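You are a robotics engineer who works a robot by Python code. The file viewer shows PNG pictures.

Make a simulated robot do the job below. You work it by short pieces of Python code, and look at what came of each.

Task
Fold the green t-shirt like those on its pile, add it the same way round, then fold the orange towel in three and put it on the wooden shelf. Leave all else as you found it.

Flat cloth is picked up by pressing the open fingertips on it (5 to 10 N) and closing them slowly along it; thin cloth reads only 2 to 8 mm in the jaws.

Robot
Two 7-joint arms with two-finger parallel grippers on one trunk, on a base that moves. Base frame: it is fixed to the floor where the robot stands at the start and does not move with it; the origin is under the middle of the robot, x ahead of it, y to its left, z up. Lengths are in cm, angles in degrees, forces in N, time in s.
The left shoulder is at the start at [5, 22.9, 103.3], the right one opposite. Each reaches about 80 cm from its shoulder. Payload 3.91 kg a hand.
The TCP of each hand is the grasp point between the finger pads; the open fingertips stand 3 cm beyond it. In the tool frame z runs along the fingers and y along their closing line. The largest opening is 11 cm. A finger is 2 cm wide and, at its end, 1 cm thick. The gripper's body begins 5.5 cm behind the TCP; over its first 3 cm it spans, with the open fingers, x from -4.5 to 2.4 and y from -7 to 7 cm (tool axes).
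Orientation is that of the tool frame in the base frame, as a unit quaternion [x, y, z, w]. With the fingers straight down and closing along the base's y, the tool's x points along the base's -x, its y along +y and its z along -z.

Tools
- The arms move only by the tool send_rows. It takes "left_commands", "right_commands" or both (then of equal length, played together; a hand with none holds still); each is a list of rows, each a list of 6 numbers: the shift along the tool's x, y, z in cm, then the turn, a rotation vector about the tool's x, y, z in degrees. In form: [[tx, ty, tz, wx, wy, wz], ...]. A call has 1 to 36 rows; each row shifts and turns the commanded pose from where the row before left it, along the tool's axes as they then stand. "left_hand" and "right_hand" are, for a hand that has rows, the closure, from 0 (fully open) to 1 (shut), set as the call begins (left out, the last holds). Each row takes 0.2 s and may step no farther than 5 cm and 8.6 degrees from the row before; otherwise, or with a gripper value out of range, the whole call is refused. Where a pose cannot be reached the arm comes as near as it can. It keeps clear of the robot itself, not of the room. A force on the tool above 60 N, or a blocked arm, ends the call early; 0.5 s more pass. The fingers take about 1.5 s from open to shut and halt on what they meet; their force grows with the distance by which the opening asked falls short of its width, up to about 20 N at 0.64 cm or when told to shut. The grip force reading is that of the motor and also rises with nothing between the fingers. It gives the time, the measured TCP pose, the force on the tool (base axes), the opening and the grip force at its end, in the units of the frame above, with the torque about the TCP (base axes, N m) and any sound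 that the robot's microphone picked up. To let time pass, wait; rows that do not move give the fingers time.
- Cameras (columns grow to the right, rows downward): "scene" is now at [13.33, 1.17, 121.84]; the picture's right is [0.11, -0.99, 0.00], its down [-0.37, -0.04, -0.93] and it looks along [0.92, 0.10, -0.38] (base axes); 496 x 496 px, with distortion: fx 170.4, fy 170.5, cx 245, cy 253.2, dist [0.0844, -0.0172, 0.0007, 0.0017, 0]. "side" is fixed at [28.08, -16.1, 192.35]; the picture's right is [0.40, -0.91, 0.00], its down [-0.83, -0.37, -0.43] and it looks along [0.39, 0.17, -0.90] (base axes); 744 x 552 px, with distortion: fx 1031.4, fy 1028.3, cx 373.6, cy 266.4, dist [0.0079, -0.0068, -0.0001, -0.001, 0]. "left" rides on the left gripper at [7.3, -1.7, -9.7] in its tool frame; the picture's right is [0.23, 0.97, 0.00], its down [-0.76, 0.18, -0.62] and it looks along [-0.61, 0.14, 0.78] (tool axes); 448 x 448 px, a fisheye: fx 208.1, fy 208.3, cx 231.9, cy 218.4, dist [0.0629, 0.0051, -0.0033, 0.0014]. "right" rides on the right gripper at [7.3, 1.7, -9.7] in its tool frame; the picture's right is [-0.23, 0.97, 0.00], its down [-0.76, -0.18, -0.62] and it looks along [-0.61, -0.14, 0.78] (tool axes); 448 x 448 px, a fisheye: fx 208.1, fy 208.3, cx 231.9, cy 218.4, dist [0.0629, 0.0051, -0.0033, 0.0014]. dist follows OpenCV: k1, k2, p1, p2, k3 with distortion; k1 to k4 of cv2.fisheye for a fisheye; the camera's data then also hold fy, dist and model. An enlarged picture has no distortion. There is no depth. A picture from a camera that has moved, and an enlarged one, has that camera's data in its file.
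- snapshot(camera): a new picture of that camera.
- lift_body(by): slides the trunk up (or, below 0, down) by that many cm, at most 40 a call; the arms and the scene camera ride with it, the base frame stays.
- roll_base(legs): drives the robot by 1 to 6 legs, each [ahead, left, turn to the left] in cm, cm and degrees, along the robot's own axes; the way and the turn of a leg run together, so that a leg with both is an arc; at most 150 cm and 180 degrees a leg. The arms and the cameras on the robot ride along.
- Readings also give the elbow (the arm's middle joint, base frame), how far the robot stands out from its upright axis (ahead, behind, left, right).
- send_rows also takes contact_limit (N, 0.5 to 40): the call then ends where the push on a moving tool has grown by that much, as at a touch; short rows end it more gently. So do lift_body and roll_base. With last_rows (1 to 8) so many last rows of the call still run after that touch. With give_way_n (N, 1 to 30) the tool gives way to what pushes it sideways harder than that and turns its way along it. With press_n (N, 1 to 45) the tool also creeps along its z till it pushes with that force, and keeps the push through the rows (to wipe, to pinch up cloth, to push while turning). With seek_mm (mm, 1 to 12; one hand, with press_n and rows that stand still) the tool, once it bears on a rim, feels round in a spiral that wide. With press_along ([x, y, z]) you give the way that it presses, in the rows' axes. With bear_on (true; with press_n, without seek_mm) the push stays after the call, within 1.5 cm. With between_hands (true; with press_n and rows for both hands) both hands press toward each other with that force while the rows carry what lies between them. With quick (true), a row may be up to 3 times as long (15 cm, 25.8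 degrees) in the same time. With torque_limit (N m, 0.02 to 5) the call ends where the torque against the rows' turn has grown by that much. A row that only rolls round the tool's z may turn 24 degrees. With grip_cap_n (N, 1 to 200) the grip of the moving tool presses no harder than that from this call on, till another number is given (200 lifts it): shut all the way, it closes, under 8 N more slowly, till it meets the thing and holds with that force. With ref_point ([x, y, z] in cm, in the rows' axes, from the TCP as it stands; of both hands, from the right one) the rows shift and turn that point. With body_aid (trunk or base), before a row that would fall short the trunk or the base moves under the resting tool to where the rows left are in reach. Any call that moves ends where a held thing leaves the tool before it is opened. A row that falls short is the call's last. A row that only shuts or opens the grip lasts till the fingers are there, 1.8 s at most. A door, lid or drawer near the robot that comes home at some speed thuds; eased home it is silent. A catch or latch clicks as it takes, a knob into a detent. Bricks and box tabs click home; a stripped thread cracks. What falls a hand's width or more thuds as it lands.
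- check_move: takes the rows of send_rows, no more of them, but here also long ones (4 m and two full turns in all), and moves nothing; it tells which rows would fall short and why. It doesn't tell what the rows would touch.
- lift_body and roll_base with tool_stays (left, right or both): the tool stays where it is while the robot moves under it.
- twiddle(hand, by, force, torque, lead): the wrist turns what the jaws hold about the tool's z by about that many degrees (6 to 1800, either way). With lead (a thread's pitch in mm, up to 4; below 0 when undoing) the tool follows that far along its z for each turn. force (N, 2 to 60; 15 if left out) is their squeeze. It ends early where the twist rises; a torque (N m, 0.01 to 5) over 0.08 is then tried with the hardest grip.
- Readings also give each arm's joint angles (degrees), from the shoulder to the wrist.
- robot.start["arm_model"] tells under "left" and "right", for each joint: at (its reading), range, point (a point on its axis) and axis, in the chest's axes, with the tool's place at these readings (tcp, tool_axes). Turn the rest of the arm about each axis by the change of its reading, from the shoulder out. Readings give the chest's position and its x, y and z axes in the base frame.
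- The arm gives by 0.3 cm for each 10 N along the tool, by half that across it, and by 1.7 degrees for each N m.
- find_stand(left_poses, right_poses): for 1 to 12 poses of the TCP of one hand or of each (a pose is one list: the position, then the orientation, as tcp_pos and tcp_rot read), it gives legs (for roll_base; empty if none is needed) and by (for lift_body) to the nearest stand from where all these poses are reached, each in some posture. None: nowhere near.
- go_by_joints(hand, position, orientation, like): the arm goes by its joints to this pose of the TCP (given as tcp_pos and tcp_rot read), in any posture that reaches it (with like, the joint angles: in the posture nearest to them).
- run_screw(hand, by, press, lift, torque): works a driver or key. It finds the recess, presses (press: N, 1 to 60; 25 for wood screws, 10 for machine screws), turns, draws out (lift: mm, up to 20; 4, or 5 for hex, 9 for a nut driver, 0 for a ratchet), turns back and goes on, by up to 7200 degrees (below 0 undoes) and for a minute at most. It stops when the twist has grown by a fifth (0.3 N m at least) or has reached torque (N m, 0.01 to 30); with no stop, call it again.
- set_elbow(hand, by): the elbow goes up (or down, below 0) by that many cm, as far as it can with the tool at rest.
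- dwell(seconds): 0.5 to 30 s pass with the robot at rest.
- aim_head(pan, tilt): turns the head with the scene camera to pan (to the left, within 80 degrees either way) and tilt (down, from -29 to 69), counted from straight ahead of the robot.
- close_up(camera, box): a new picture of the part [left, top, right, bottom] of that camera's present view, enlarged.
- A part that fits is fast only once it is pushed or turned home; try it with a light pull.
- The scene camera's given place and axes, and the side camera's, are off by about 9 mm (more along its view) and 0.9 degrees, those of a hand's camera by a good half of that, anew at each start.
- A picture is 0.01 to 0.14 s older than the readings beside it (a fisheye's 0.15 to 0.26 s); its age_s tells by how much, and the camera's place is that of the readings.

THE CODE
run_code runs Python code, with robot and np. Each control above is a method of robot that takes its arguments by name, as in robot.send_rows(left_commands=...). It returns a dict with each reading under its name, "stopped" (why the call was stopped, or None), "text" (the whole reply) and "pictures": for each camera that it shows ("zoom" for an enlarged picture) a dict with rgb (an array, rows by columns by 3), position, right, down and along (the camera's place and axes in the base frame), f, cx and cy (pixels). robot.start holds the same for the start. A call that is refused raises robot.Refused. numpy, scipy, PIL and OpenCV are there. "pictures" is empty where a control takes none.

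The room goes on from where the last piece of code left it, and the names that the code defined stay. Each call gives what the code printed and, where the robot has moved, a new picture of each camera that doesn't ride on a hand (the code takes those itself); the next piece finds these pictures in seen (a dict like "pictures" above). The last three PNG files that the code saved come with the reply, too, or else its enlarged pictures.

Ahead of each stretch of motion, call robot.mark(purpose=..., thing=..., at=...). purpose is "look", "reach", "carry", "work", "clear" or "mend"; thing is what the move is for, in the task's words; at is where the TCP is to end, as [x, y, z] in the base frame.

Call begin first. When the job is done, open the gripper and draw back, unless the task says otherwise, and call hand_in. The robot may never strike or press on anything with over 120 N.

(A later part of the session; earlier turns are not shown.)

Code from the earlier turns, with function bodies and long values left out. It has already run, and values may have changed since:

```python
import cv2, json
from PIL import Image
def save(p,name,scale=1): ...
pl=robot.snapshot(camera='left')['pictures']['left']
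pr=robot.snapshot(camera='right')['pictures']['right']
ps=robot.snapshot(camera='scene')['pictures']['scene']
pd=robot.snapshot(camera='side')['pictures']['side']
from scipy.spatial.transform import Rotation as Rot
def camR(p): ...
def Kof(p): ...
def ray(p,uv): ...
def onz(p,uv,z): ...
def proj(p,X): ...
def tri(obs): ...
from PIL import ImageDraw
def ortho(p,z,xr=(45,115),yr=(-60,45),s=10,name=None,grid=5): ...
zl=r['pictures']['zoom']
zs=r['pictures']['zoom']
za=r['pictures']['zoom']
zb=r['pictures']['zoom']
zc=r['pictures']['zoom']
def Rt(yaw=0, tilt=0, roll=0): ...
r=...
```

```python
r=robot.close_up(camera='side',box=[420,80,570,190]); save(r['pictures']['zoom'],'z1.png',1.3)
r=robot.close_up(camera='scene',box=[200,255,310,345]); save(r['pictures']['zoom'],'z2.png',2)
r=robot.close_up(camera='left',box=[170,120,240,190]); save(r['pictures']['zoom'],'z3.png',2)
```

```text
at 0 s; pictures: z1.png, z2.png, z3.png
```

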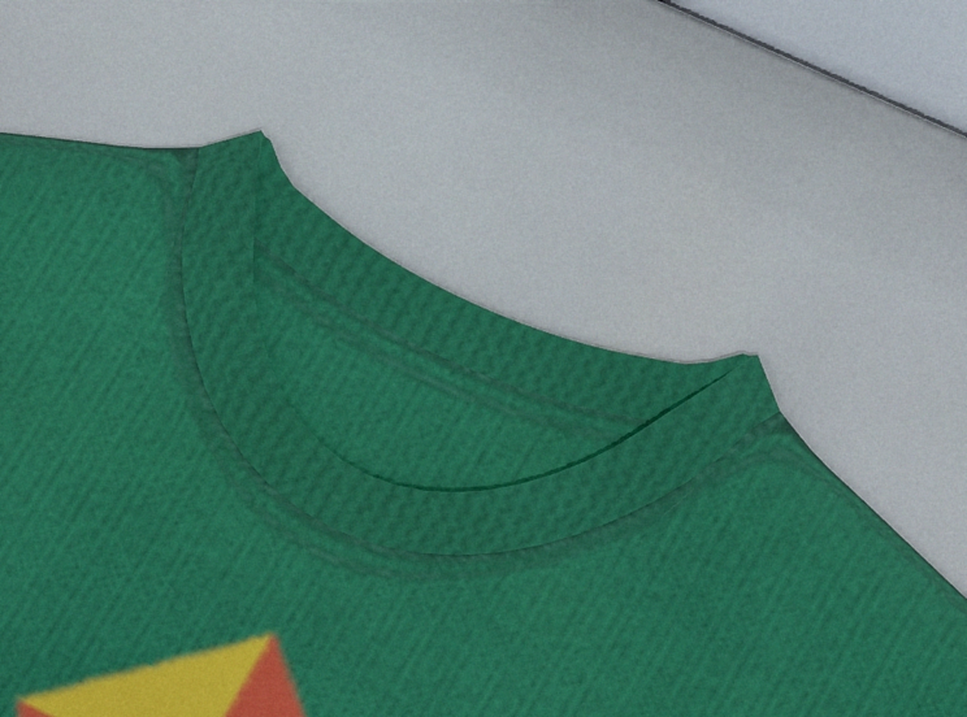

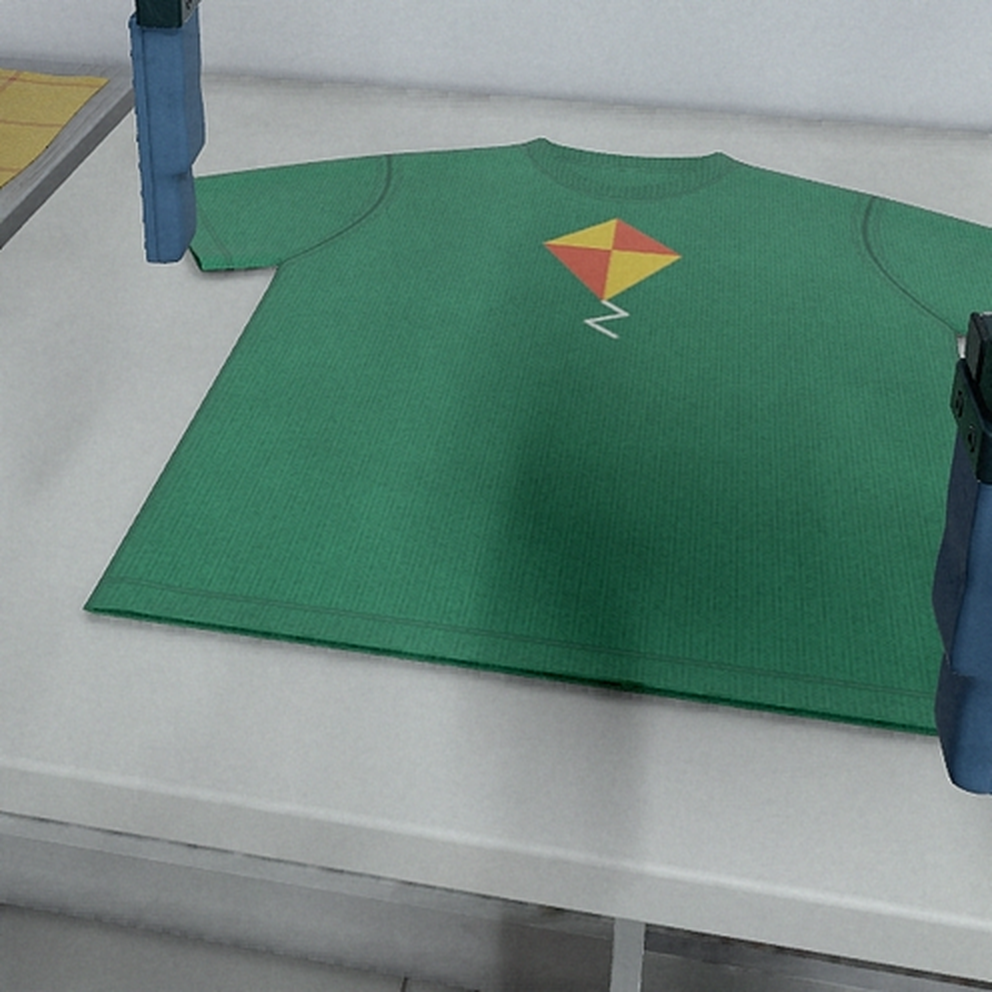

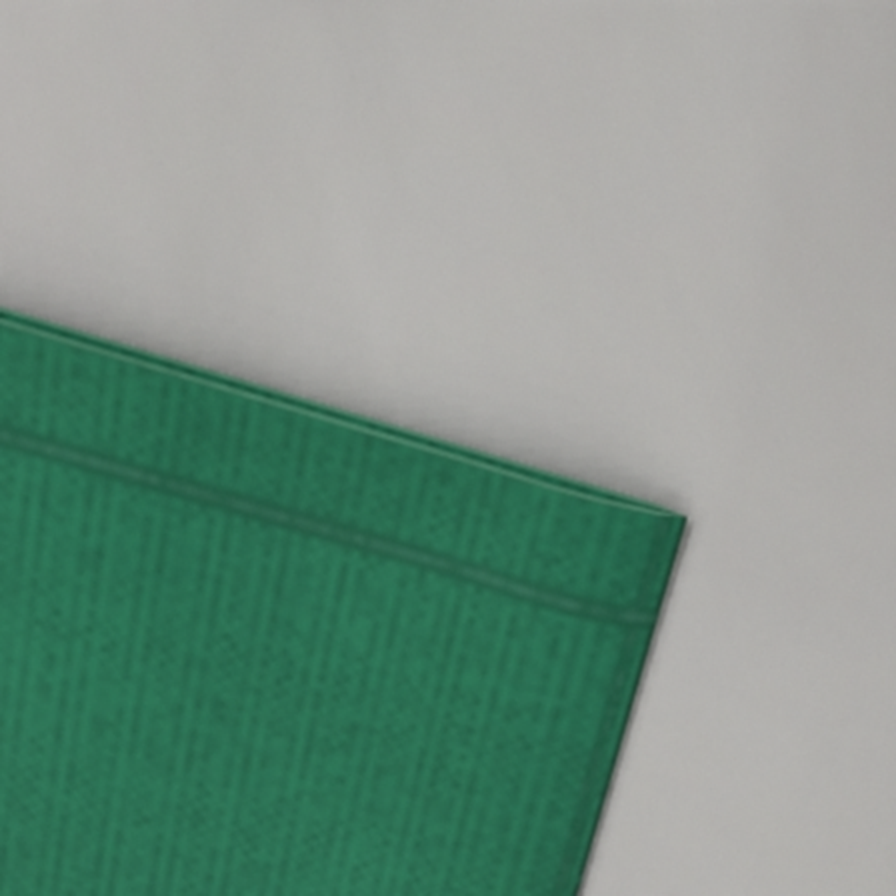

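```python
from scipy.optimize import least_squares
AM=robot.start['arm_model']
def fk(side,q):
    m=AM[side]; R=np.eye(3); t=np.zeros(3); pts=[]
    for i in range(7):
        a=np.array(m['axis'][i]); a=a/np.linalg.norm(a); p=np.array(m['point'][i])
        pts.append(R@p+t)
        Ri=Rot.from_rotvec(a*np.radians(q[i]-m['at'][i])).as_matrix()
        t=R@(p-Ri@p)+t; R=R@Ri
    T=Rot.from_matrix(np.array(m['tool_axes']).T).as_matrix()
    return R@np.array(m['tcp'])+t, R@T, np.array(pts)
def ik(side,pos,R,chest,head,q0=None,w=0.003):
    m=AM[side]; C=Rot.from_euler('z',head,degrees=True).as_matrix()
    p=C.T@(np.array(pos)-chest); Rm=C.T@R.as_matrix()
    q0=np.array(m['at'] if q0 is None else q0,float); lo,hi=np.array(m['range']).T
    def f(q):
        a,b,_=fk(side,q); return np.r_[a-p,20*Rot.from_matrix(b@Rm.T).as_rotvec(),w*(q-q0)]
    s=least_squares(f,np.clip(q0,lo+3.1,hi-3.1),bounds=(lo+3,hi-3)); a,b,pts=fk(side,s.x)
    return s.x,float(np.linalg.norm(s.fun[:6])),pts@C.T+chest,a@C.T+chest
print(fk('left',AM['left']['at'])[:2])
TH=-4.8; U=np.array([np.cos(np.radians(TH)),np.sin(np.radians(TH)),0]); V=np.array([-U[1],U[0],0]); Z=np.array([0,0,1.])
H0=np.array([57.3,3.15,0]); ZT=80.5
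def W(u,v,h=0): return H0+u*U+v*V+(ZT+h)*Z
def UV(X): X=np.array(X,float); return np.stack([(X-H0)@U,(X-H0)@V,X[...,2]-ZT],-1)
print(UV(onz(pd,[(200,350),(456,487),(460,100),(537,135),(385,97),(586,190),(277,99),(655,276),(279,171),(582,317),(310,173),(558,293),(50,340),(420,537)],80.8)))
print('pile',UV(onz(pd,[(553,362),(589,362),(676,403),(705,438),(661,552),(482,520),(562,536),(598,458)],87.5)))
for x in (88,90,92,94,96,98):
    q=list(Rt(0,0).as_quat())
    r=robot.find_stand(left_poses=[[x,23,83.5]+q],right_poses=[[x,-23,83.5]+q]); print(x,r['text'].replace('\n',' '))
```

```text
(array([53.95, 19.94, -0.82]), array([[-1.  , -0.01,  0.  ],
       [-0.01,  1.  ,  0.  ],
       [-0.  ,  0.  , -1.  ]]))
[[  0.09  16.26   0.3 ]
 [  0.01 -16.79   0.3 ]
 [ 45.51   5.51   0.3 ]
 [ 45.41  -5.51   0.3 ]
 [ 41.25  14.27   0.3 ]
 [ 40.98 -14.25   0.3 ]
 [ 34.24  26.42   0.3 ]
 [ 34.07 -26.22   0.3 ]
 [ 25.04  20.61   0.3 ]
 [ 25.01 -20.72   0.3 ]
 [ 26.65  17.06   0.3 ]
 [ 26.48 -16.98   0.3 ]
 [ -7.18  32.14   0.3 ]
 [ -6.61 -15.84   0.3 ]]
pile [[ 15.52 -20.16   7.  ]
 [ 17.38 -23.56   7.  ]
 [ 17.55 -33.5    7.  ]
 [ 15.43 -37.56   7.  ]
 [  2.32 -37.9    7.  ]
 [ -3.38 -20.89   7.  ]
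 [ -0.96 -28.62   7.  ]
 [  8.11 -28.61   7.  ]]
88 legs: [[37.5, 22.5, 0.0]] by: 0.0
90 legs: [[37.5, 22.5, 0.0]] by: 0.0
92 legs: [[37.5, 22.5, 0.0]] by: 0.0
94 legs: [[37.5, 22.5, 0.0]] by: 0.0
96 legs: None by: None
98 legs: None by: None
at 0 s; pictures: scene, side
```

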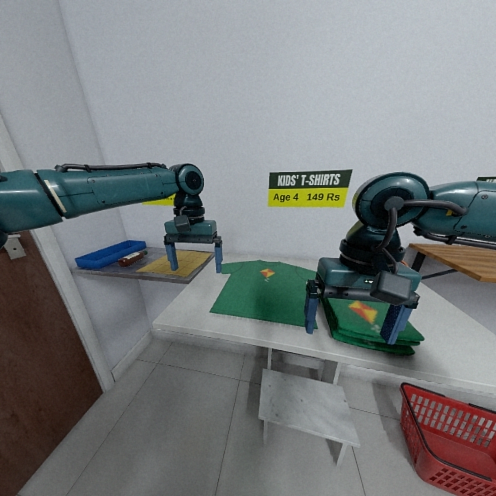

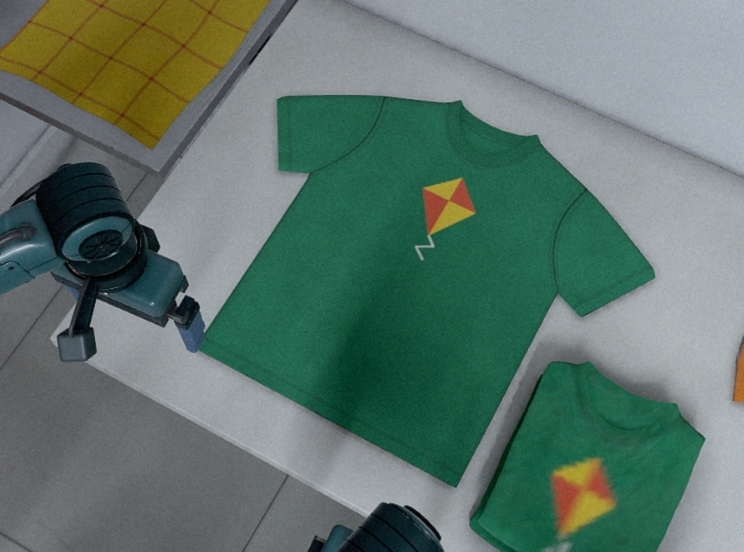

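```python
def segd(a,b,c,d):
    s=np.linspace(0,1,25)[:,None]; A=a+s*(b-a); B=c+s*(d-c); return np.linalg.norm(A[:,None]-B[None],axis=2).min()
def tipTCP(P,R):  # TCP so that the finger-tip centre is at P
    return np.array(P)-3*R.apply([0,0,1])
def test(chest,head,seqL,seqR):
    qL=qR=None
    for (pL,RL),(pR,RR) in zip(seqL,seqR):
        qL,eL,PL,tL=ik('left',pL,RL,chest,head,qL); qR,eR,PR,tR=ik('right',pR,RR,chest,head,qR)
        sL=[(PL[1],PL[3]),(PL[3],PL[5]),(PL[5],tL)]; sR=[(PR[1],PR[3]),(PR[3],PR[5]),(PR[5],tR)]
        d=min(segd(*a,*b) for a in sL for b in sR)
        print('eL %.1f eR %.1f d %.1f'%(eL,eR,d),'L',qL.round(),UV(PL[3]).round(),'R',qR.round(),UV(PR[3]).round())
for zc_ in (103.3,112):
  chest=W(-26,0,zc_-ZT); print(chest)
  for far in ('left','right'):
    print(far,'far')
    seqF=[];seqN=[]
    for v,h,t in ((8.7,0,35),(0,9,42),(-7.5,18,50),(-8.7,0,35),(7.5,18,50)):
        RF=Rt(TH,t); RN=Rt(TH,0)
        seqF.append((tipTCP(W(40.5,v,h),RF),RF)); seqN.append((tipTCP(W(2,v,h),RN),RN))
    test(chest,TH,*((seqF,seqN) if far=='left' else (seqN,seqF)))
```

```text
[ 31.39   5.33 103.3 ]
left far
eL 0.0 eR 0.0 d 19.5 L [  99.   17. -114.   74.   71.  -54.   68.] [ 9. 30. 27.] R [100.  -2. -99. 108. -83.  78. -71.] [  9. -20.  28.]
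eL 0.0 eR 0.0 d 19.6 L [ 106.    6. -110.   70.   70.  -61.   74.] [ 9. 24. 31.] R [108.  16. -89. 121. -72.  86. -75.] [  8. -29.  32.]
eL 0.0 eR 0.0 d 18.3 L [ 112.   -6. -107.   60.   71.  -65.   74.] [ 8. 18. 34.] R [116.  31. -79. 123. -58.  97. -83.] [  4. -37.  35.]
eL 0.0 eR 0.0 d 19.7 L [  92.  -13. -109.   42.   74.  -60.   65.] [ 9. 14. 23.] R [ 96.  33. -98. 135. -89.  83. -79.] [  6. -38.  25.]
eL 0.0 eR 0.0 d 17.8 L [ 113.   21. -106.   84.   65.  -63.   72.] [ 7. 32. 34.] R [114.   2. -78. 101. -64.  96. -76.] [  7. -22.  36.]
right far
eL 0.0 eR 0.0 d 19.6 L [ 109.   31. -110.  135.   95.  -72.  101.] [ 5. 37. 31.] R [  94.  -14. -113.   42. -102.   59. -115.] [  9. -14.  24.]
eL 0.0 eR 0.0 d 19.5 L [116.  16. -95. 121. 113. -79. 102.] [ 6. 29. 36.] R [ 107.    6. -112.   70. -108.   60. -105.] [  9. -24.  31.]
eL 0.0 eR 0.0 d 17.4 L [123.   3. -86. 101. 123. -88.  99.] [ 5. 22. 40.] R [ 117.   20. -112.   84. -112.   60. -106.] [  6. -32.  36.]
eL 0.0 eR 0.0 d 19.4 L [ 108.   -4. -105.  108.  103.  -70.  107.] [ 8. 19. 32.] R [ 100.   17. -116.   74. -108.   53. -111.] [  9. -30.  27.]
eL 0.0 eR 0.0 d 18.2 L [123.  32. -86. 123. 125. -92.  93.] [ 2. 37. 38.] R [ 113.   -6. -109.   60. -108.   64. -105.] [  7. -18.  34.]
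[ 31.39   5.33 112.  ]
left far
eL 0.0 eR 0.0 d 19.5 L [  89.   15. -115.   69.   62.  -49.   73.] [ 9. 29. 30.] R [  87.   -3. -106.  105.  -97.   76.  -71.] [ 10. -19.  30.]
eL 0.0 eR 0.0 d 19.9 L [  96.    5. -112.   69.   60.  -57.   80.] [10. 24. 34.] R [ 97.  15. -97. 123. -87.  82. -72.] [  9. -29.  35.]
eL 0.0 eR 0.0 d 18.9 L [ 103.   -5. -109.   63.   60.  -63.   82.] [ 9. 18. 38.] R [106.  31. -86. 131. -72.  90. -80.] [  5. -37.  39.]
eL 0.0 eR 0.0 d 18.5 L [  80.  -17. -109.   32.   66.  -54.   64.] [ 8. 12. 26.] R [  86.   32. -107.  132. -106.   78.  -78.] [  6. -38.  29.]
eL 0.0 eR 0.0 d 18.4 L [ 101.   22. -105.   86.   52.  -62.   79.] [ 8. 33. 37.] R [102.   1. -84. 108. -76.  92. -72.] [  9. -22.  38.]
right far
eL 0.0 eR 0.0 d 18.3 L [  91.   30. -112.  132.   76.  -73.  103.] [ 7. 37. 31.] R [  83.  -18. -118.   32. -105.   51. -115.] [  8. -12.  27.]
eL 0.0 eR 0.0 d 19.6 L [ 99.  15. -98. 123.  94. -81. 108.] [ 9. 29. 36.] R [ 100.    4. -118.   69. -116.   54.  -98.] [ 10. -23.  36.]
eL 0.0 eR 0.0 d 17.8 L [106.   2. -87. 108. 107. -88. 107.] [ 9. 22. 40.] R [ 111.   19. -118.   86. -122.   55.  -95.] [  7. -31.  41.]
eL 0.0 eR 0.0 d 19.4 L [  89.   -4. -107.  105.   85.  -74.  110.] [10. 19. 31.] R [  92.   13. -121.   69. -115.   46. -105.] [ 10. -28.  31.]
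eL 0.0 eR 0.0 d 18.6 L [108.  32. -87. 131. 109. -89. 100.] [ 5. 37. 40.] R [ 106.   -6. -114.   63. -116.   60.  -96.] [  9. -18.  39.]
at 0 s; pictures: none, as the robot has not moved
```

```python
def show(r):
    for k in ('stopped','t','left_tcp_pos','left_tcp_rot','left_force','left_finger_gap','left_finger_force','left_joint angles','right_tcp_pos','right_tcp_rot','right_force','right_finger_gap','right_finger_force','right_joint angles','robot x, y, heading','chest position'):
        if k in r: print(k,r[k],end='; ')
    print()
robot.mark(purpose='reach',thing='green t-shirt',at=[97,8.5,90])
r=robot.roll_base(legs=[[31,6.2,-4.7]]); print(r['text'])
r=robot.aim_head(pan=0,tilt=45); last=r; show(r)
```

```text
t: 2.4
left_tcp_pos: [86.4, 20.31, 102.43]
left_tcp_rot: [0.038, 0.999, 0.001, 0.0]
left_force: [0.2, 0.2, 0.1]
left_wrist_torque: [-0.03, 0.02, 0.0]
left_finger_gap: 11.0
left_finger_force: 0.1
left_joint angles: [120.5, 29.6, -108.1, 69.9, 115.2, -97.2, 38.1]
left_elbow: [63.3, 39.01, 116.9]
right_tcp_pos: [69.7, -10.8, 99.41]
right_tcp_rot: [0.042, 0.999, -0.005, 0.001]
right_force: [0.0, 0.0, 0.2]
right_wrist_torque: [0.0, 0.01, -0.01]
right_finger_gap: 11.0
right_finger_force: 0.1
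right_joint angles: [114.9, 36.7, -91.7, 107.0, -67.3, 97.2, -108.7]
right_elbow: [56.09, -37.09, 114.11]
trunk travel left (down, up): [-25.3, 25.0]
robot x, y, heading: [30.79, 4.7, -4.7]
stands out: [59.0, 30.0, 44.0, 46.0]
chest position: [30.93, 5.0, 103.24]
chest axes: [[0.9964, -0.0844, -0.0002], [0.0844, 0.9964, 0.0], [0.0002, 0.0, 1.0]]
head pan, tilt: [6.4, 22.0]
stopped None; t 3.6; left_tcp_pos [86.44, 20.33, 102.44]; left_tcp_rot [0.038, 0.999, 0.001, 0.0]; left_force [0.3, 0.1, 0.2]; left_finger_gap 11.0; left_finger_force 0.0; left_joint angles [120.5, 29.6, -108.1, 69.9, 115.2, -97.2, 38.1]; right_tcp_pos [69.75, -10.8, 99.43]; right_tcp_rot [0.042, 0.999, -0.005, 0.001]; right_force [0.0, 0.0, 0.4]; right_finger_gap 11.0; right_finger_force 0.2; right_joint angles [114.9, 36.7, -91.7, 107.0, -67.3, 97.2, -108.7]; robot x, y, heading [30.96, 5.39, -5.0]; chest position [30.98, 5.01, 103.24];
at 4 s; pictures: scene, side
```

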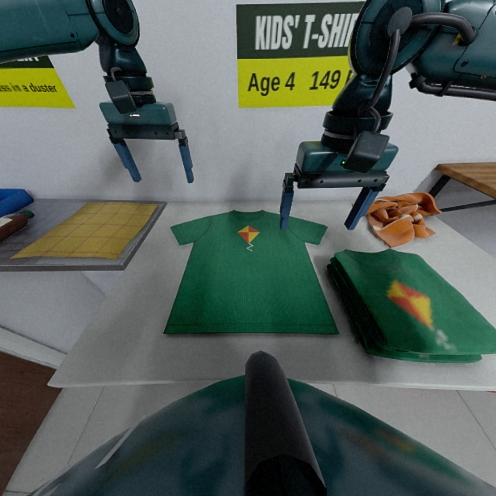

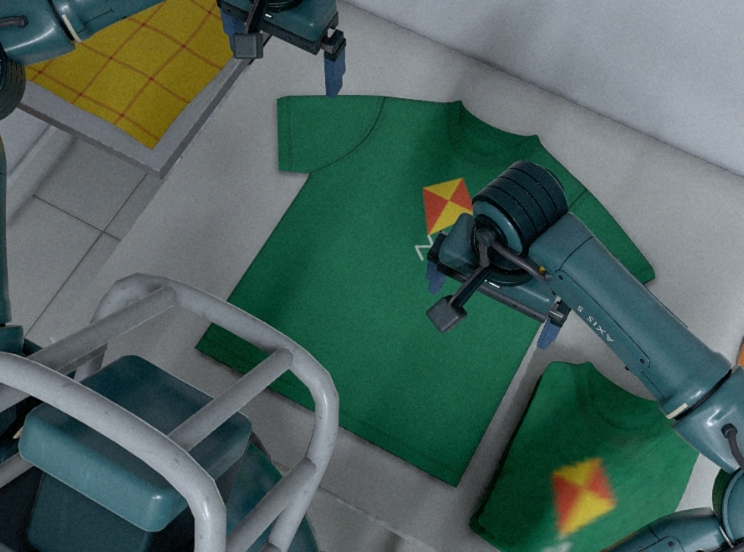

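```python
def snaps(*names):
    return [robot.snapshot(camera=n)['pictures'][n] for n in names]
pl1,pr1,ps1,pd1=snaps('left','right','scene','side')
def orthoUV(p,h,ur=(-10,55),vr=(-45,35),s=12,name=None,grid=5):
    us=np.arange(ur[1],ur[0],-1/s); vs=np.arange(vr[1],vr[0],-1/s)
    Vv,Uu=np.meshgrid(vs,us); X=H0+Uu.reshape(-1,1)*U+Vv.reshape(-1,1)*V+(ZT+h)*Z
    uv=proj(p,X).reshape(*Uu.shape,2).astype(np.float32)
    im=cv2.remap(np.array(p['rgb']).astype(np.uint8),uv[...,0],uv[...,1],cv2.INTER_CUBIC)
    I=Image.fromarray(im); d=ImageDraw.Draw(I,'RGBA')
    if grid:
        for x in np.arange(np.ceil(ur[0]/grid)*grid,ur[1],grid):
            d.line([(0,(ur[1]-x)*s),(I.width,(ur[1]-x)*s)],fill=(255,255,255,60)); d.text((2,(ur[1]-x)*s-10),'%g'%x,fill=(255,255,0,255))
        for y in np.arange(np.ceil(vr[0]/grid)*grid,vr[1],grid):
            d.line([((vr[1]-y)*s,0),((vr[1]-y)*s,I.height)],fill=(255,255,255,60)); d.text(((vr[1]-y)*s+2,2),'%g'%y,fill=(255,255,0,255))
    if name: I.save(name)
    return I
orthoUV(pl1,0.3,name='o1.png'); orthoUV(pr1,0.3,name='o2.png'); orthoUV(ps1,0.3,name='o3.png')
```

```text
at 4 s; pictures: o1.png, o2.png, o3.png
```

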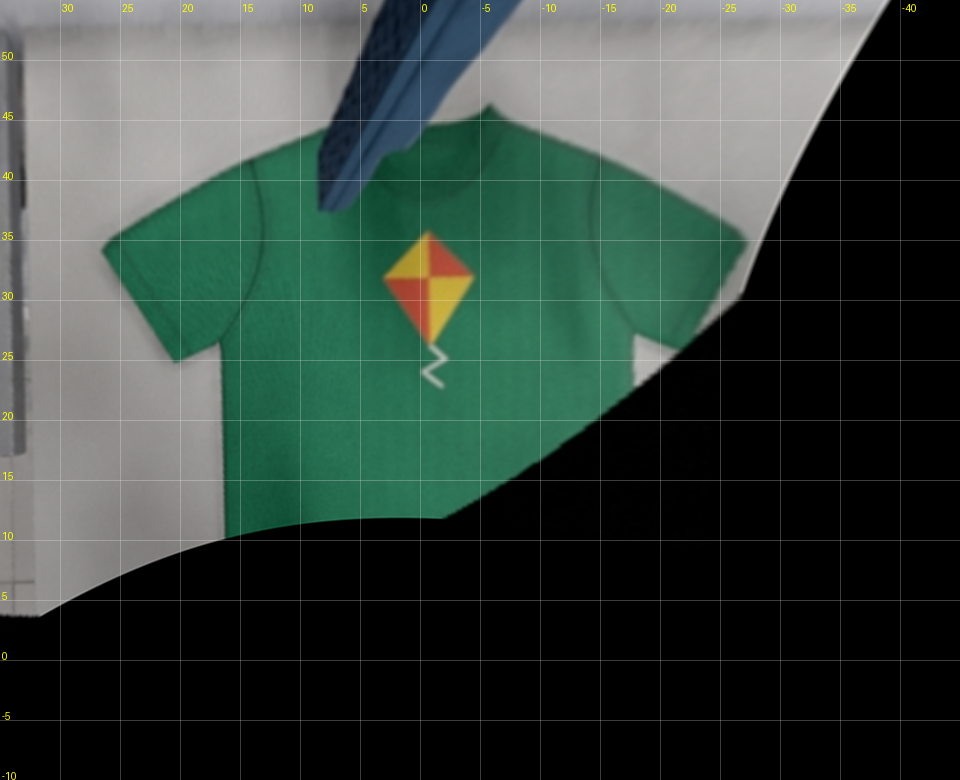

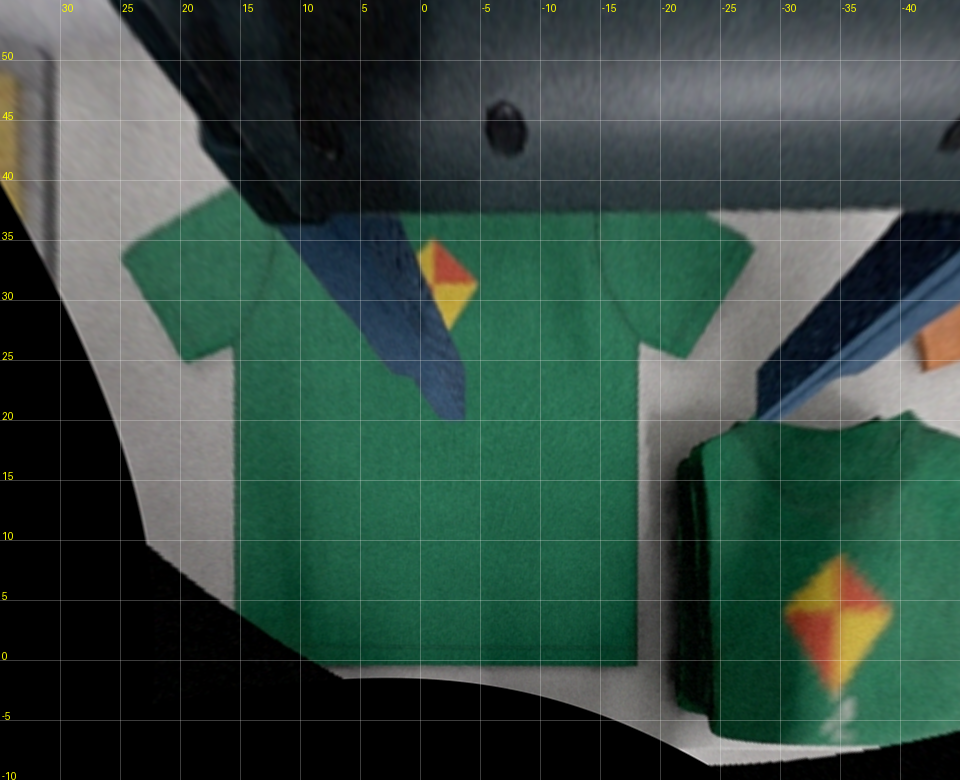

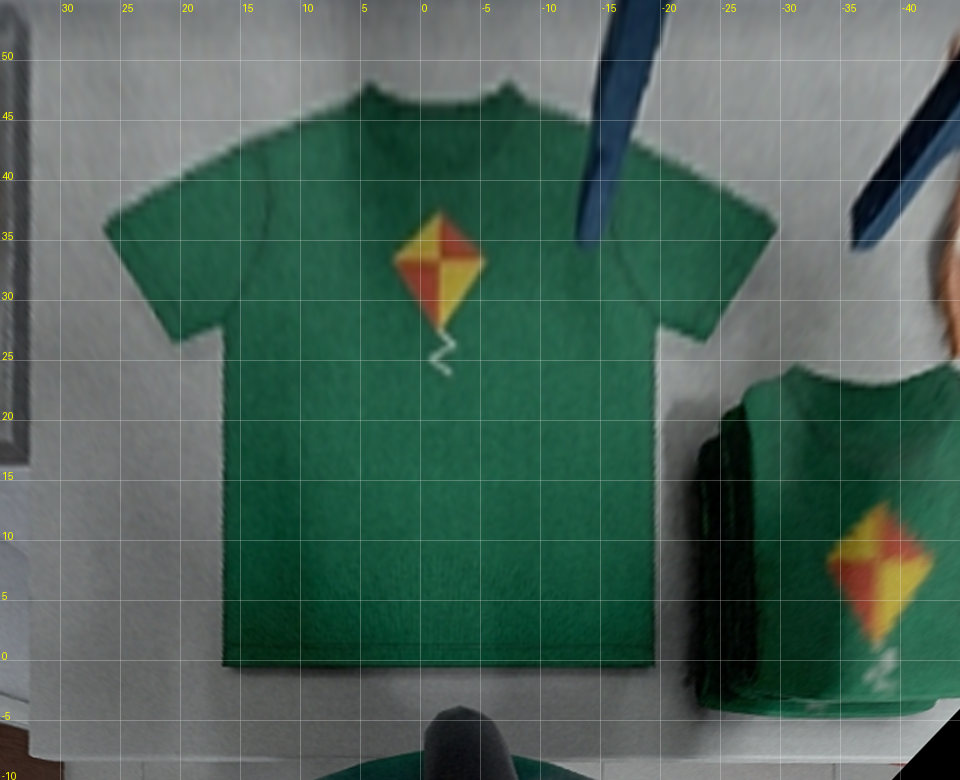

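```python
def pose(r,s): return np.array(r[s+'_tcp_pos']),Rot.from_quat(r[s+'_tcp_rot'])
def tips(r,s):
    p,R=pose(r,s); g=r[s+'_finger_gap']/2
    return p+R.apply([[1,g,3],[-1,g,3],[1,-g,3],[-1,-g,3],[1,g+1,3],[1,-g-1,3]])
def overlay(p,pts,name,scale=2,crop=None):
    im=Image.fromarray(np.array(p['rgb']).astype(np.uint8)); im=im.resize((im.width*scale,im.height*scale),Image.LANCZOS); d=ImageDraw.Draw(im)
    for i,(x,y) in enumerate((proj(p,pts)+.5)*scale):
        d.ellipse([x-2,y-2,x+2,y+2],fill=(255,0,0)); d.text((x+3,y),str(i),fill=(255,255,0))
    if crop: im=im.crop([c*scale for c in crop])
    if name: im.save(name)
    return im
a=overlay(pl1,tips(last,'left'),None,5,(130,150,340,240)); b=overlay(pr1,tips(last,'right'),None,5,(130,140,340,230))
I=Image.new('RGB',(1050,900)); I.paste(a,(0,0)); I.paste(b,(0,450)); I.save('o1.png')
T=np.r_[tips(last,'left'),tips(last,'right')]
overlay(ps1,T,'o2.png',4,(100,140,400,260)); overlay(pd1,T,'o3.png',3,(280,50,600,380))
print(proj(pl1,tips(last,'left')),proj(pr1,tips(last,'right')),proj(ps1,T),proj(pd1,T))
```

```text
[[306.41 194.26]
 [295.93 215.06]
 [155.01 163.01]
 [154.26 187.94]
 [317.76 197.09]
 [141.18 160.76]] [[307.67 162.22]
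 [308.5  186.99]
 [157.6  193.26]
 [167.95 213.99]
 [321.38 159.99]
 [146.32 196.1 ]] [[137.85 186.31]
 [141.32 182.76]
 [185.17 187.27]
 [187.01 183.72]
 [133.43 186.2 ]
 [189.37 187.33]
 [279.79 233.79]
 [278.42 227.75]
 [336.69 232.95]
 [332.96 226.83]
 [274.76 233.85]
 [342.05 232.86]] [[237.4   57.43]
 [246.81  44.52]
 [324.33  96.72]
 [333.34  83.31]
 [229.66  53.93]
 [332.4  100.37]
 [439.99 299.03]
 [448.91 283.33]
 [538.74 347.21]
 [547.15 330.8 ]
 [431.24 294.76]
 [547.95 351.7 ]]
at 4 s; pictures: o1.png, o2.png, o3.png
```

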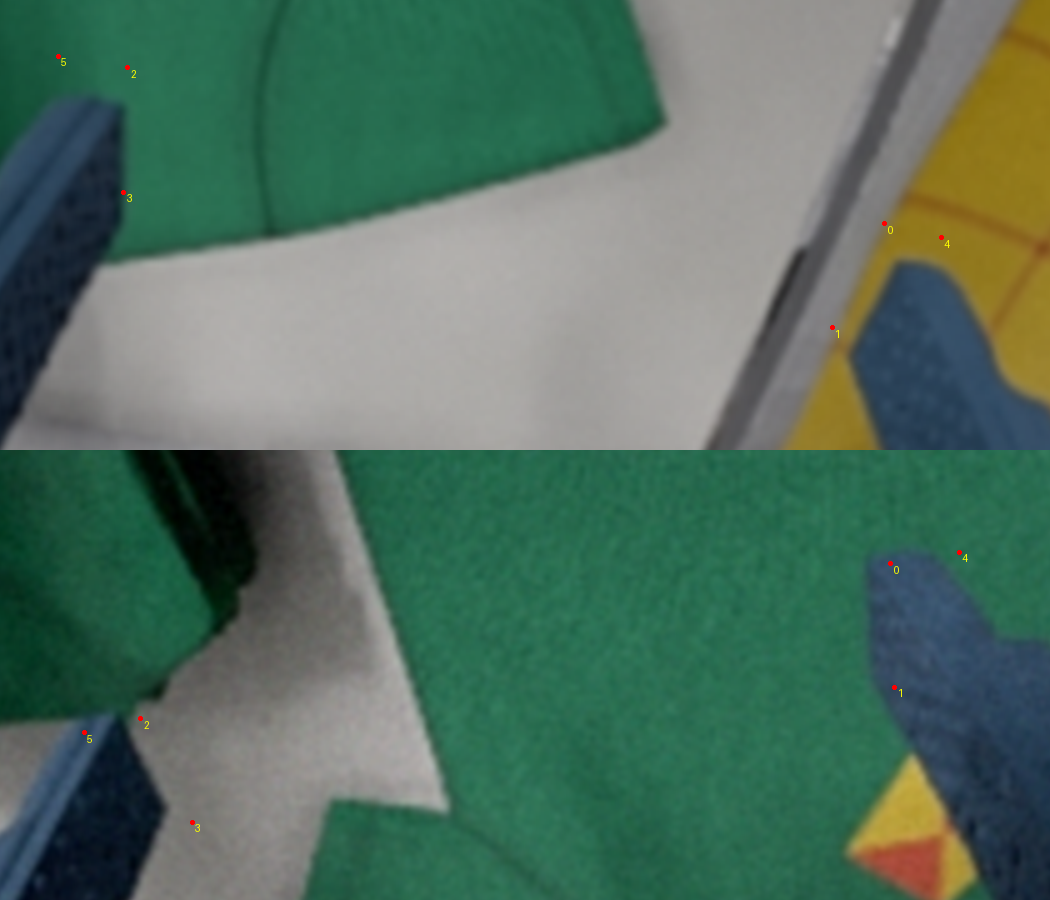

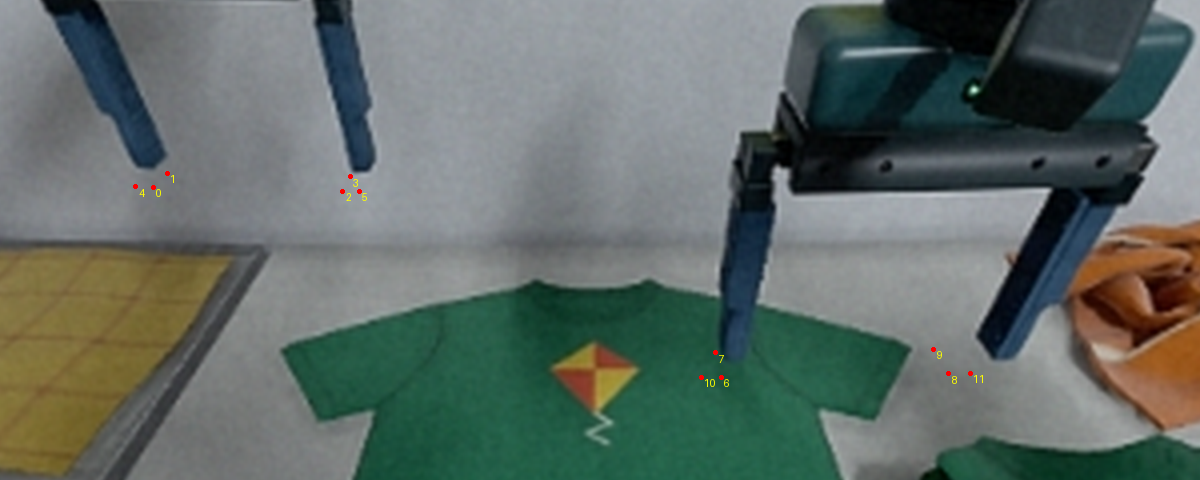

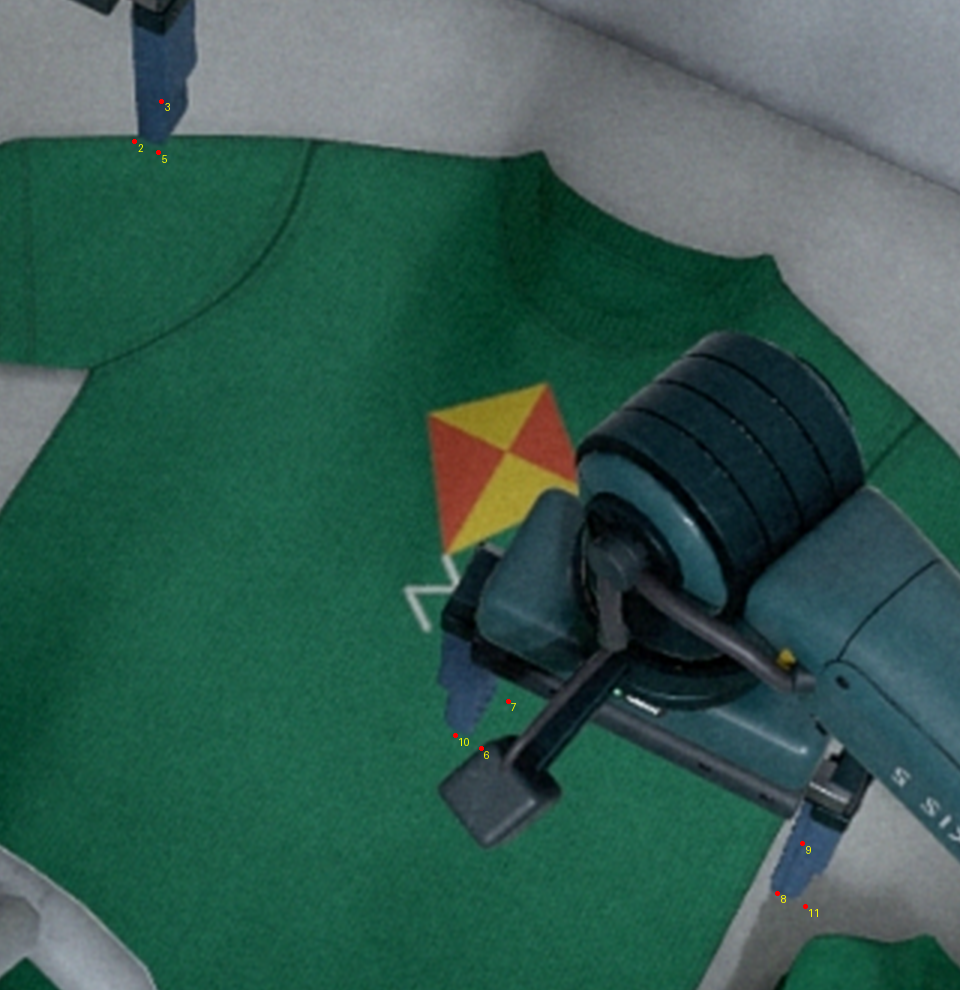

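```python
def o2px(p,xy,h=0.3,ur=(-10,55),vr=(-45,35),s=12): return proj(p,W(ur[1]-xy[1]/s,vr[1]-xy[0]/s,h))[0]
obs=[] # (camname, pic, key, px)
for k,xy in dict(slt=(101,251),sll=(175,363),al=(220,340),ssl=(251,160),cr=(491,104),ssr=(600,155),srt=(749,243),ar=(634,333),kt=(428,231),kl=(383,278),kr=(475,276),kb=(430,346)).items(): obs.append(('left',pl1,k,o2px(pl1,xy)))
for k,xy in dict(slt=(121,258),sll=(187,364),al=(232,343),srt=(755,248),srl=(685,359),ar=(640,342),hr=(637,665),kt=(433,238),kr=(478,285)).items(): obs.append(('right',pr1,k,o2px(pr1,xy)))
for k,xy in dict(slt=(104,229),sll=(177,343),al=(223,324),hl=(223,666),hr=(655,667),ar=(658,324),srl=(706,342),srt=(778,229),cl=(370,81),cr=(509,81),kt=(441,210),kl=(394,260),kr=(486,260),kb=(440,331)).items(): obs.append(('scene',ps1,k,o2px(ps1,xy)))
for k,xy in dict(hl=(197,349),hr=(456,487),cl=(460,100),cr=(537,135),ssl=(385,97),ssr=(586,190),slt=(277,99),srt=(655,277),sll=(279,171),srl=(582,317),al=(310,173),ar=(558,293),kt=(462,177.5),kl=(422.5,187.5),kr=(476,212),kb=(428.5,234.5)).items(): obs.append(('side',pd,k,np.array(xy,float)))
obs+= [('left',pl,'hl',np.array((222.5,158))),('left',pl,'hr',np.array((40,119.5))),('right',pr,'hl',np.array((404.5,204.5))),('right',pr,'hr',np.array((241,224.))),('scene',ps,'hl',np.array((209.5,312.)))]
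TL=tips(last,'left'); TR=tips(last,'right')
fixed=[('left',pl1,TL[2],(154.1,170.1)),('left',pl1,TL[3],(153.9,192.5)),('left',pl1,TL[0],(309.3,201.9)),('left',pl1,TL[1],(299.3,220.5)),
('right',pr1,TR[0],(303.5,160.7)),('right',pr1,TR[1],(303.5,183.9)),('right',pr1,TR[2],(153.3,192.1)),('right',pr1,TR[3],(162.7,211.1)),
('scene',ps1,TL[0],(138.3,181.5)),('scene',ps1,TL[2],(187.8,182.3)),('scene',ps1,TR[0],(285.5,229.8)),('scene',ps1,TR[2],(348.8,229.5)),('scene',ps1,TR[3],(343.8,223.8)),
('side',pd1,TL[2],(325.8,95.8)),('side',pd1,TR[0],(436.8,295.5)),('side',pd1,TR[2],(537.2,346.5))]
def corr(p,c):
    q=dict(p); R=camR(p); q['position']=np.array(p['position'])+R@c[:3]; R2=R@Rot.from_rotvec(np.radians(c[3:])).as_matrix()
    q['right'],q['down'],q['along']=R2.T; return q
keys=sorted({o[2] for o in obs}); cams=['left','right','scene','side']
X0=np.array([onz(pd,[o[3] for o in obs if o[0]=='side' and o[2]==k][0],80.8)[0,:2] for k in keys])
def res(x):
    C=dict(zip(cams,x[:24].reshape(4,6))); z=x[24]; L=dict(zip(keys,x[25:].reshape(-1,2))); out=[]
    for n,p,k,px in obs: out+=list((proj(corr(p,C[n]),np.r_[L[k],z])[0]-px)/1.0)
    for n,p,X,px in fixed: out+=list((proj(corr(p,C[n]),X)[0]-px)/(2.5 if n=='side' else 1.5))
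    for n in cams: out+=list(C[n]/(np.array([.4,.4,.6,.5,.5,.5]) if n in('left','right') else np.array([.7,.7,1.2,.7,.7,.7])))
    return np.array(out)
s=least_squares(res,np.r_[np.zeros(24),80.8,X0.ravel()]); CAL=dict(zip(cams,s.x[:24].reshape(4,6))); print(CAL,s.x[24],np.sqrt(np.mean(s.fun**2)))
for k,xy in zip(keys,s.x[25:].reshape(-1,2)): print(k,UV(np.r_[xy,s.x[24]]))
def snap(n): return corr(robot.snapshot(camera=n)['pictures'][n],CAL[n])
def zoom(n,box): return corr(robot.close_up(camera=n,box=[float(b) for b in box])['pictures']['zoom'],CAL[n])
```

```text
{'left': array([ 0.18, -0.37,  0.25,  0.45, -1.14,  0.19]), 'right': array([ 0.07,  0.22, -0.14,  0.25,  1.11,  0.24]), 'scene': array([-0.46,  0.31,  2.09, -0.07, -0.67, -0.18]), 'side': array([-0.02, -0.23,  0.01, -0.22,  0.12, -0.36])} 81.80289932251955 0.5547748333947724
al [26.02 16.32  1.3 ]
ar [ 26.09 -17.3    1.3 ]
cl [44.69  5.05  1.3 ]
cr [44.71 -5.81  1.3 ]
hl [-0.33 15.95  1.3 ]
hr [ -0.12 -17.26   1.3 ]
kb [25.44 -0.47  1.3 ]
kl [30.88  3.21  1.3 ]
kr [30.95 -4.12  1.3 ]
kt [34.56 -0.43  1.3 ]
sll [24.32 19.89  1.3 ]
slt [33.29 25.63  1.3 ]
srl [ 24.63 -21.     1.3 ]
srt [ 33.47 -26.48   1.3 ]
ssl [40.37 13.66  1.3 ]
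ssr [ 40.43 -14.51   1.3 ]
at 4 s; pictures: none, as the robot has not moved
```

```python
from scipy.interpolate import PchipInterpolator
from scipy.spatial.transform import Slerp
ZT=81.4
def cur_tip(s,r=None):
    p,R=pose(r or last,s); return p+3*R.apply([0,0,1]),R
def path(start,wps,n,ease=True,times=None):
    # start,wps: (tip position, rotation); returns n poses along a smooth curve
    P=np.array([start[0]]+[w[0] for w in wps]); Rs=Rot.concatenate([start[1]]+[w[1] for w in wps])
    if times is None:
        d=np.array([max(np.linalg.norm(P[i+1]-P[i]),np.degrees((Rs[i+1]*Rs[i].inv()).magnitude())*0.45,1e-3) for i in range(len(wps))])
        t=np.r_[0,np.cumsum(d)]/d.sum()
    else: t=np.r_[0,times]/times[-1]
    s=np.linspace(0,1,n+1)[1:]
    if ease:
        m=np.linspace(0,1,401); vel=np.minimum(1,np.minimum(m,1-m)/0.2+0.15); c=np.r_[0,np.cumsum((vel[1:]+vel[:-1])/2)]; s=np.interp(s,m,c/c[-1])
    s=np.clip(s,0,t[-1])
    pp=PchipInterpolator(t,P)(s); rr=Slerp(t,Rs)(s)
    return [(pp[i],rr[i]) for i in range(n)]
def torows(start,poses):
    p0,R0=tipTCP(*start),start[1]; rows=[]
    for P,R in poses:
        p=tipTCP(P,R); rows.append([float(x) for x in np.r_[R0.inv().apply(p-p0),np.degrees((R0.inv()*R).as_rotvec())]]); p0,R0=p,R
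    return rows
def build(L=None,R=None,n=None,speed=15,times=None,ease=True,hold=0):
    H={'left':L,'right':R}; H={k:v for k,v in H.items() if v is not None}
    if n is None:
        n=2
        while True:
            rows={k:np.array(torows(cur_tip(k),path(cur_tip(k),v,n,ease,times))) for k,v in H.items()}
            if all(np.linalg.norm(x[:,:3],axis=1).max()<=min(4.9,speed*0.2) and np.linalg.norm(x[:,3:],axis=1).max()<=8.3 for x in rows.values()): break
            n+=1
    return {k+'_commands':torows(cur_tip(k),path(cur_tip(k),v,n,ease,times))+[[0.]*6]*hold for k,v in H.items()}
def st(r=None):
    r=r or last
    print('t',r['t'],'stopped',r['stopped'])
    for s in ('left','right'):
        P,R=cur_tip(s,r); print(' ',s,'tip uvh',UV(P),'F',r[s+'_force'],'gap',r[s+'_finger_gap'],'grip',r[s+'_finger_force'],'q',r[s+'_joint angles'])
def send(**kw):
    global last
    last=robot.send_rows(**kw); st()
    extra=[l for l in last['text'].split('\n') if not any(l.startswith(k) for k in ('t:','left_','right_','trunk','robot x','stands','chest','head'))]
    if extra: print('  >>',extra)
    return last
def go(L=None,R=None,n=None,speed=15,times=None,ease=True,hold=0,**kw): return send(**build(L,R,n,speed,times,ease,hold),**kw)
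def chk(L=None,R=None,n=None,speed=24,times=None):
    b=build(L,R,n,speed,times); print(len(list(b.values())[0]),'rows:',robot.check_move(**b)['text'])
def mark(purpose,thing,P): robot.mark(purpose=purpose,thing=thing,at=[float(round(x,1)) for x in P])
st()
RF=Rt(TH,35); RN=Rt(TH,-5); RF2=Rt(TH,40)
VC=-0.5; vf=VC+8.7
chk(L=[(W(40.5,vf,5),RF),(W(40.5,vf,0.7),RF),(W(41,-8,18.5),RF2),(W(41,vf,1),RF)],R=[(W(2,vf,5),RN),(W(2,vf,0),RN),(W(2,-8,18),RN),(W(2,vf,1),RN)],times=[3,3.5,6,8.5],n=34)
chk(L=[(W(40.5,-9.2,5),RF),(W(40.5,-9.2,0.7),RF),(W(41,7,18.5),RF2),(W(41,-9.2,1),RF)],R=[(W(2,-9.2,5),RN),(W(2,-9.2,0),RN),(W(2,7,18),RN),(W(2,-9.2,1),RN)],times=[3,3.5,6,8.5],n=34)
```

```text
t 3.6 stopped None
  left tip uvh [27.6  19.56 18.04] F [0.3, 0.1, 0.2] gap 11.0 grip 0.0 q [120.5, 29.6, -108.1, 69.9, 115.2, -97.2, 38.1]
  right tip uvh [ 13.58 -12.89  15.03] F [0.0, 0.0, 0.4] gap 11.0 grip 0.2 q [114.9, 36.7, -91.7, 107.0, -67.3, 97.2, -108.7]
34 rows: every row is in reach
34 rows: every row is in reach
at 4 s; pictures: scene, side
```

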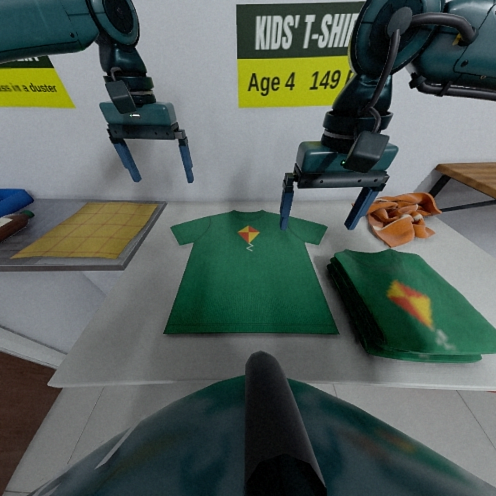

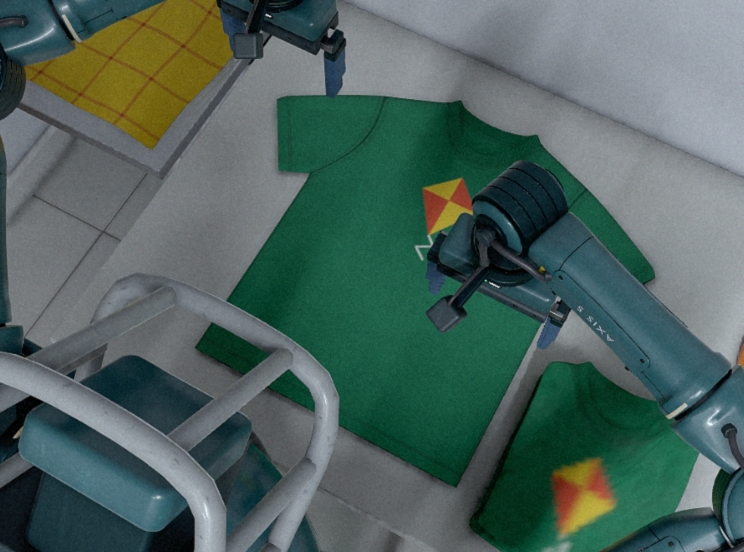

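```python
RN=Rt(TH,0)
mark('reach','green t-shirt',tipTCP(W(40.7,vf,0.9),RF))
go(L=[(W(40.7,vf,2.6),RF)],R=[(W(1.9,vf,2.0),RN)],speed=20,left_hand=0.58,right_hand=0.58)
a,b=snap('left'),snap('right')
I=Image.new('RGB',(1792,896)); I.paste(overlay(a,[W(39.9,vf+2.8,.4),W(39.9,vf-2.8,.4)],None),(0,0)); I.paste(overlay(b,[W(1.9,vf+2.8,.4),W(1.9,vf-2.8,.4)],None),(896,0)); I.save('o1.png')
```

```text
t 5.9 stopped None
  left tip uvh [40.69  8.15  2.55] F [0.9, -0.9, 0.0] gap 4.59 grip 0.1 q [105.2, 15.4, -118.1, 72.5, 78.9, -53.5, 65.7]
  right tip uvh [1.82 8.19 1.94] F [0.0, -0.2, 0.1] gap 4.65 grip 0.0 q [105.2, -1.4, -97.4, 107.7, -77.5, 78.2, -73.4]
  >> ["left joints allow a turn about the tool's z of: [230.0, -110.0]", "right joints allow a turn about the tool's z of: [270.0, -100.0]"]
at 6 s; pictures: scene, side, o1.png
```

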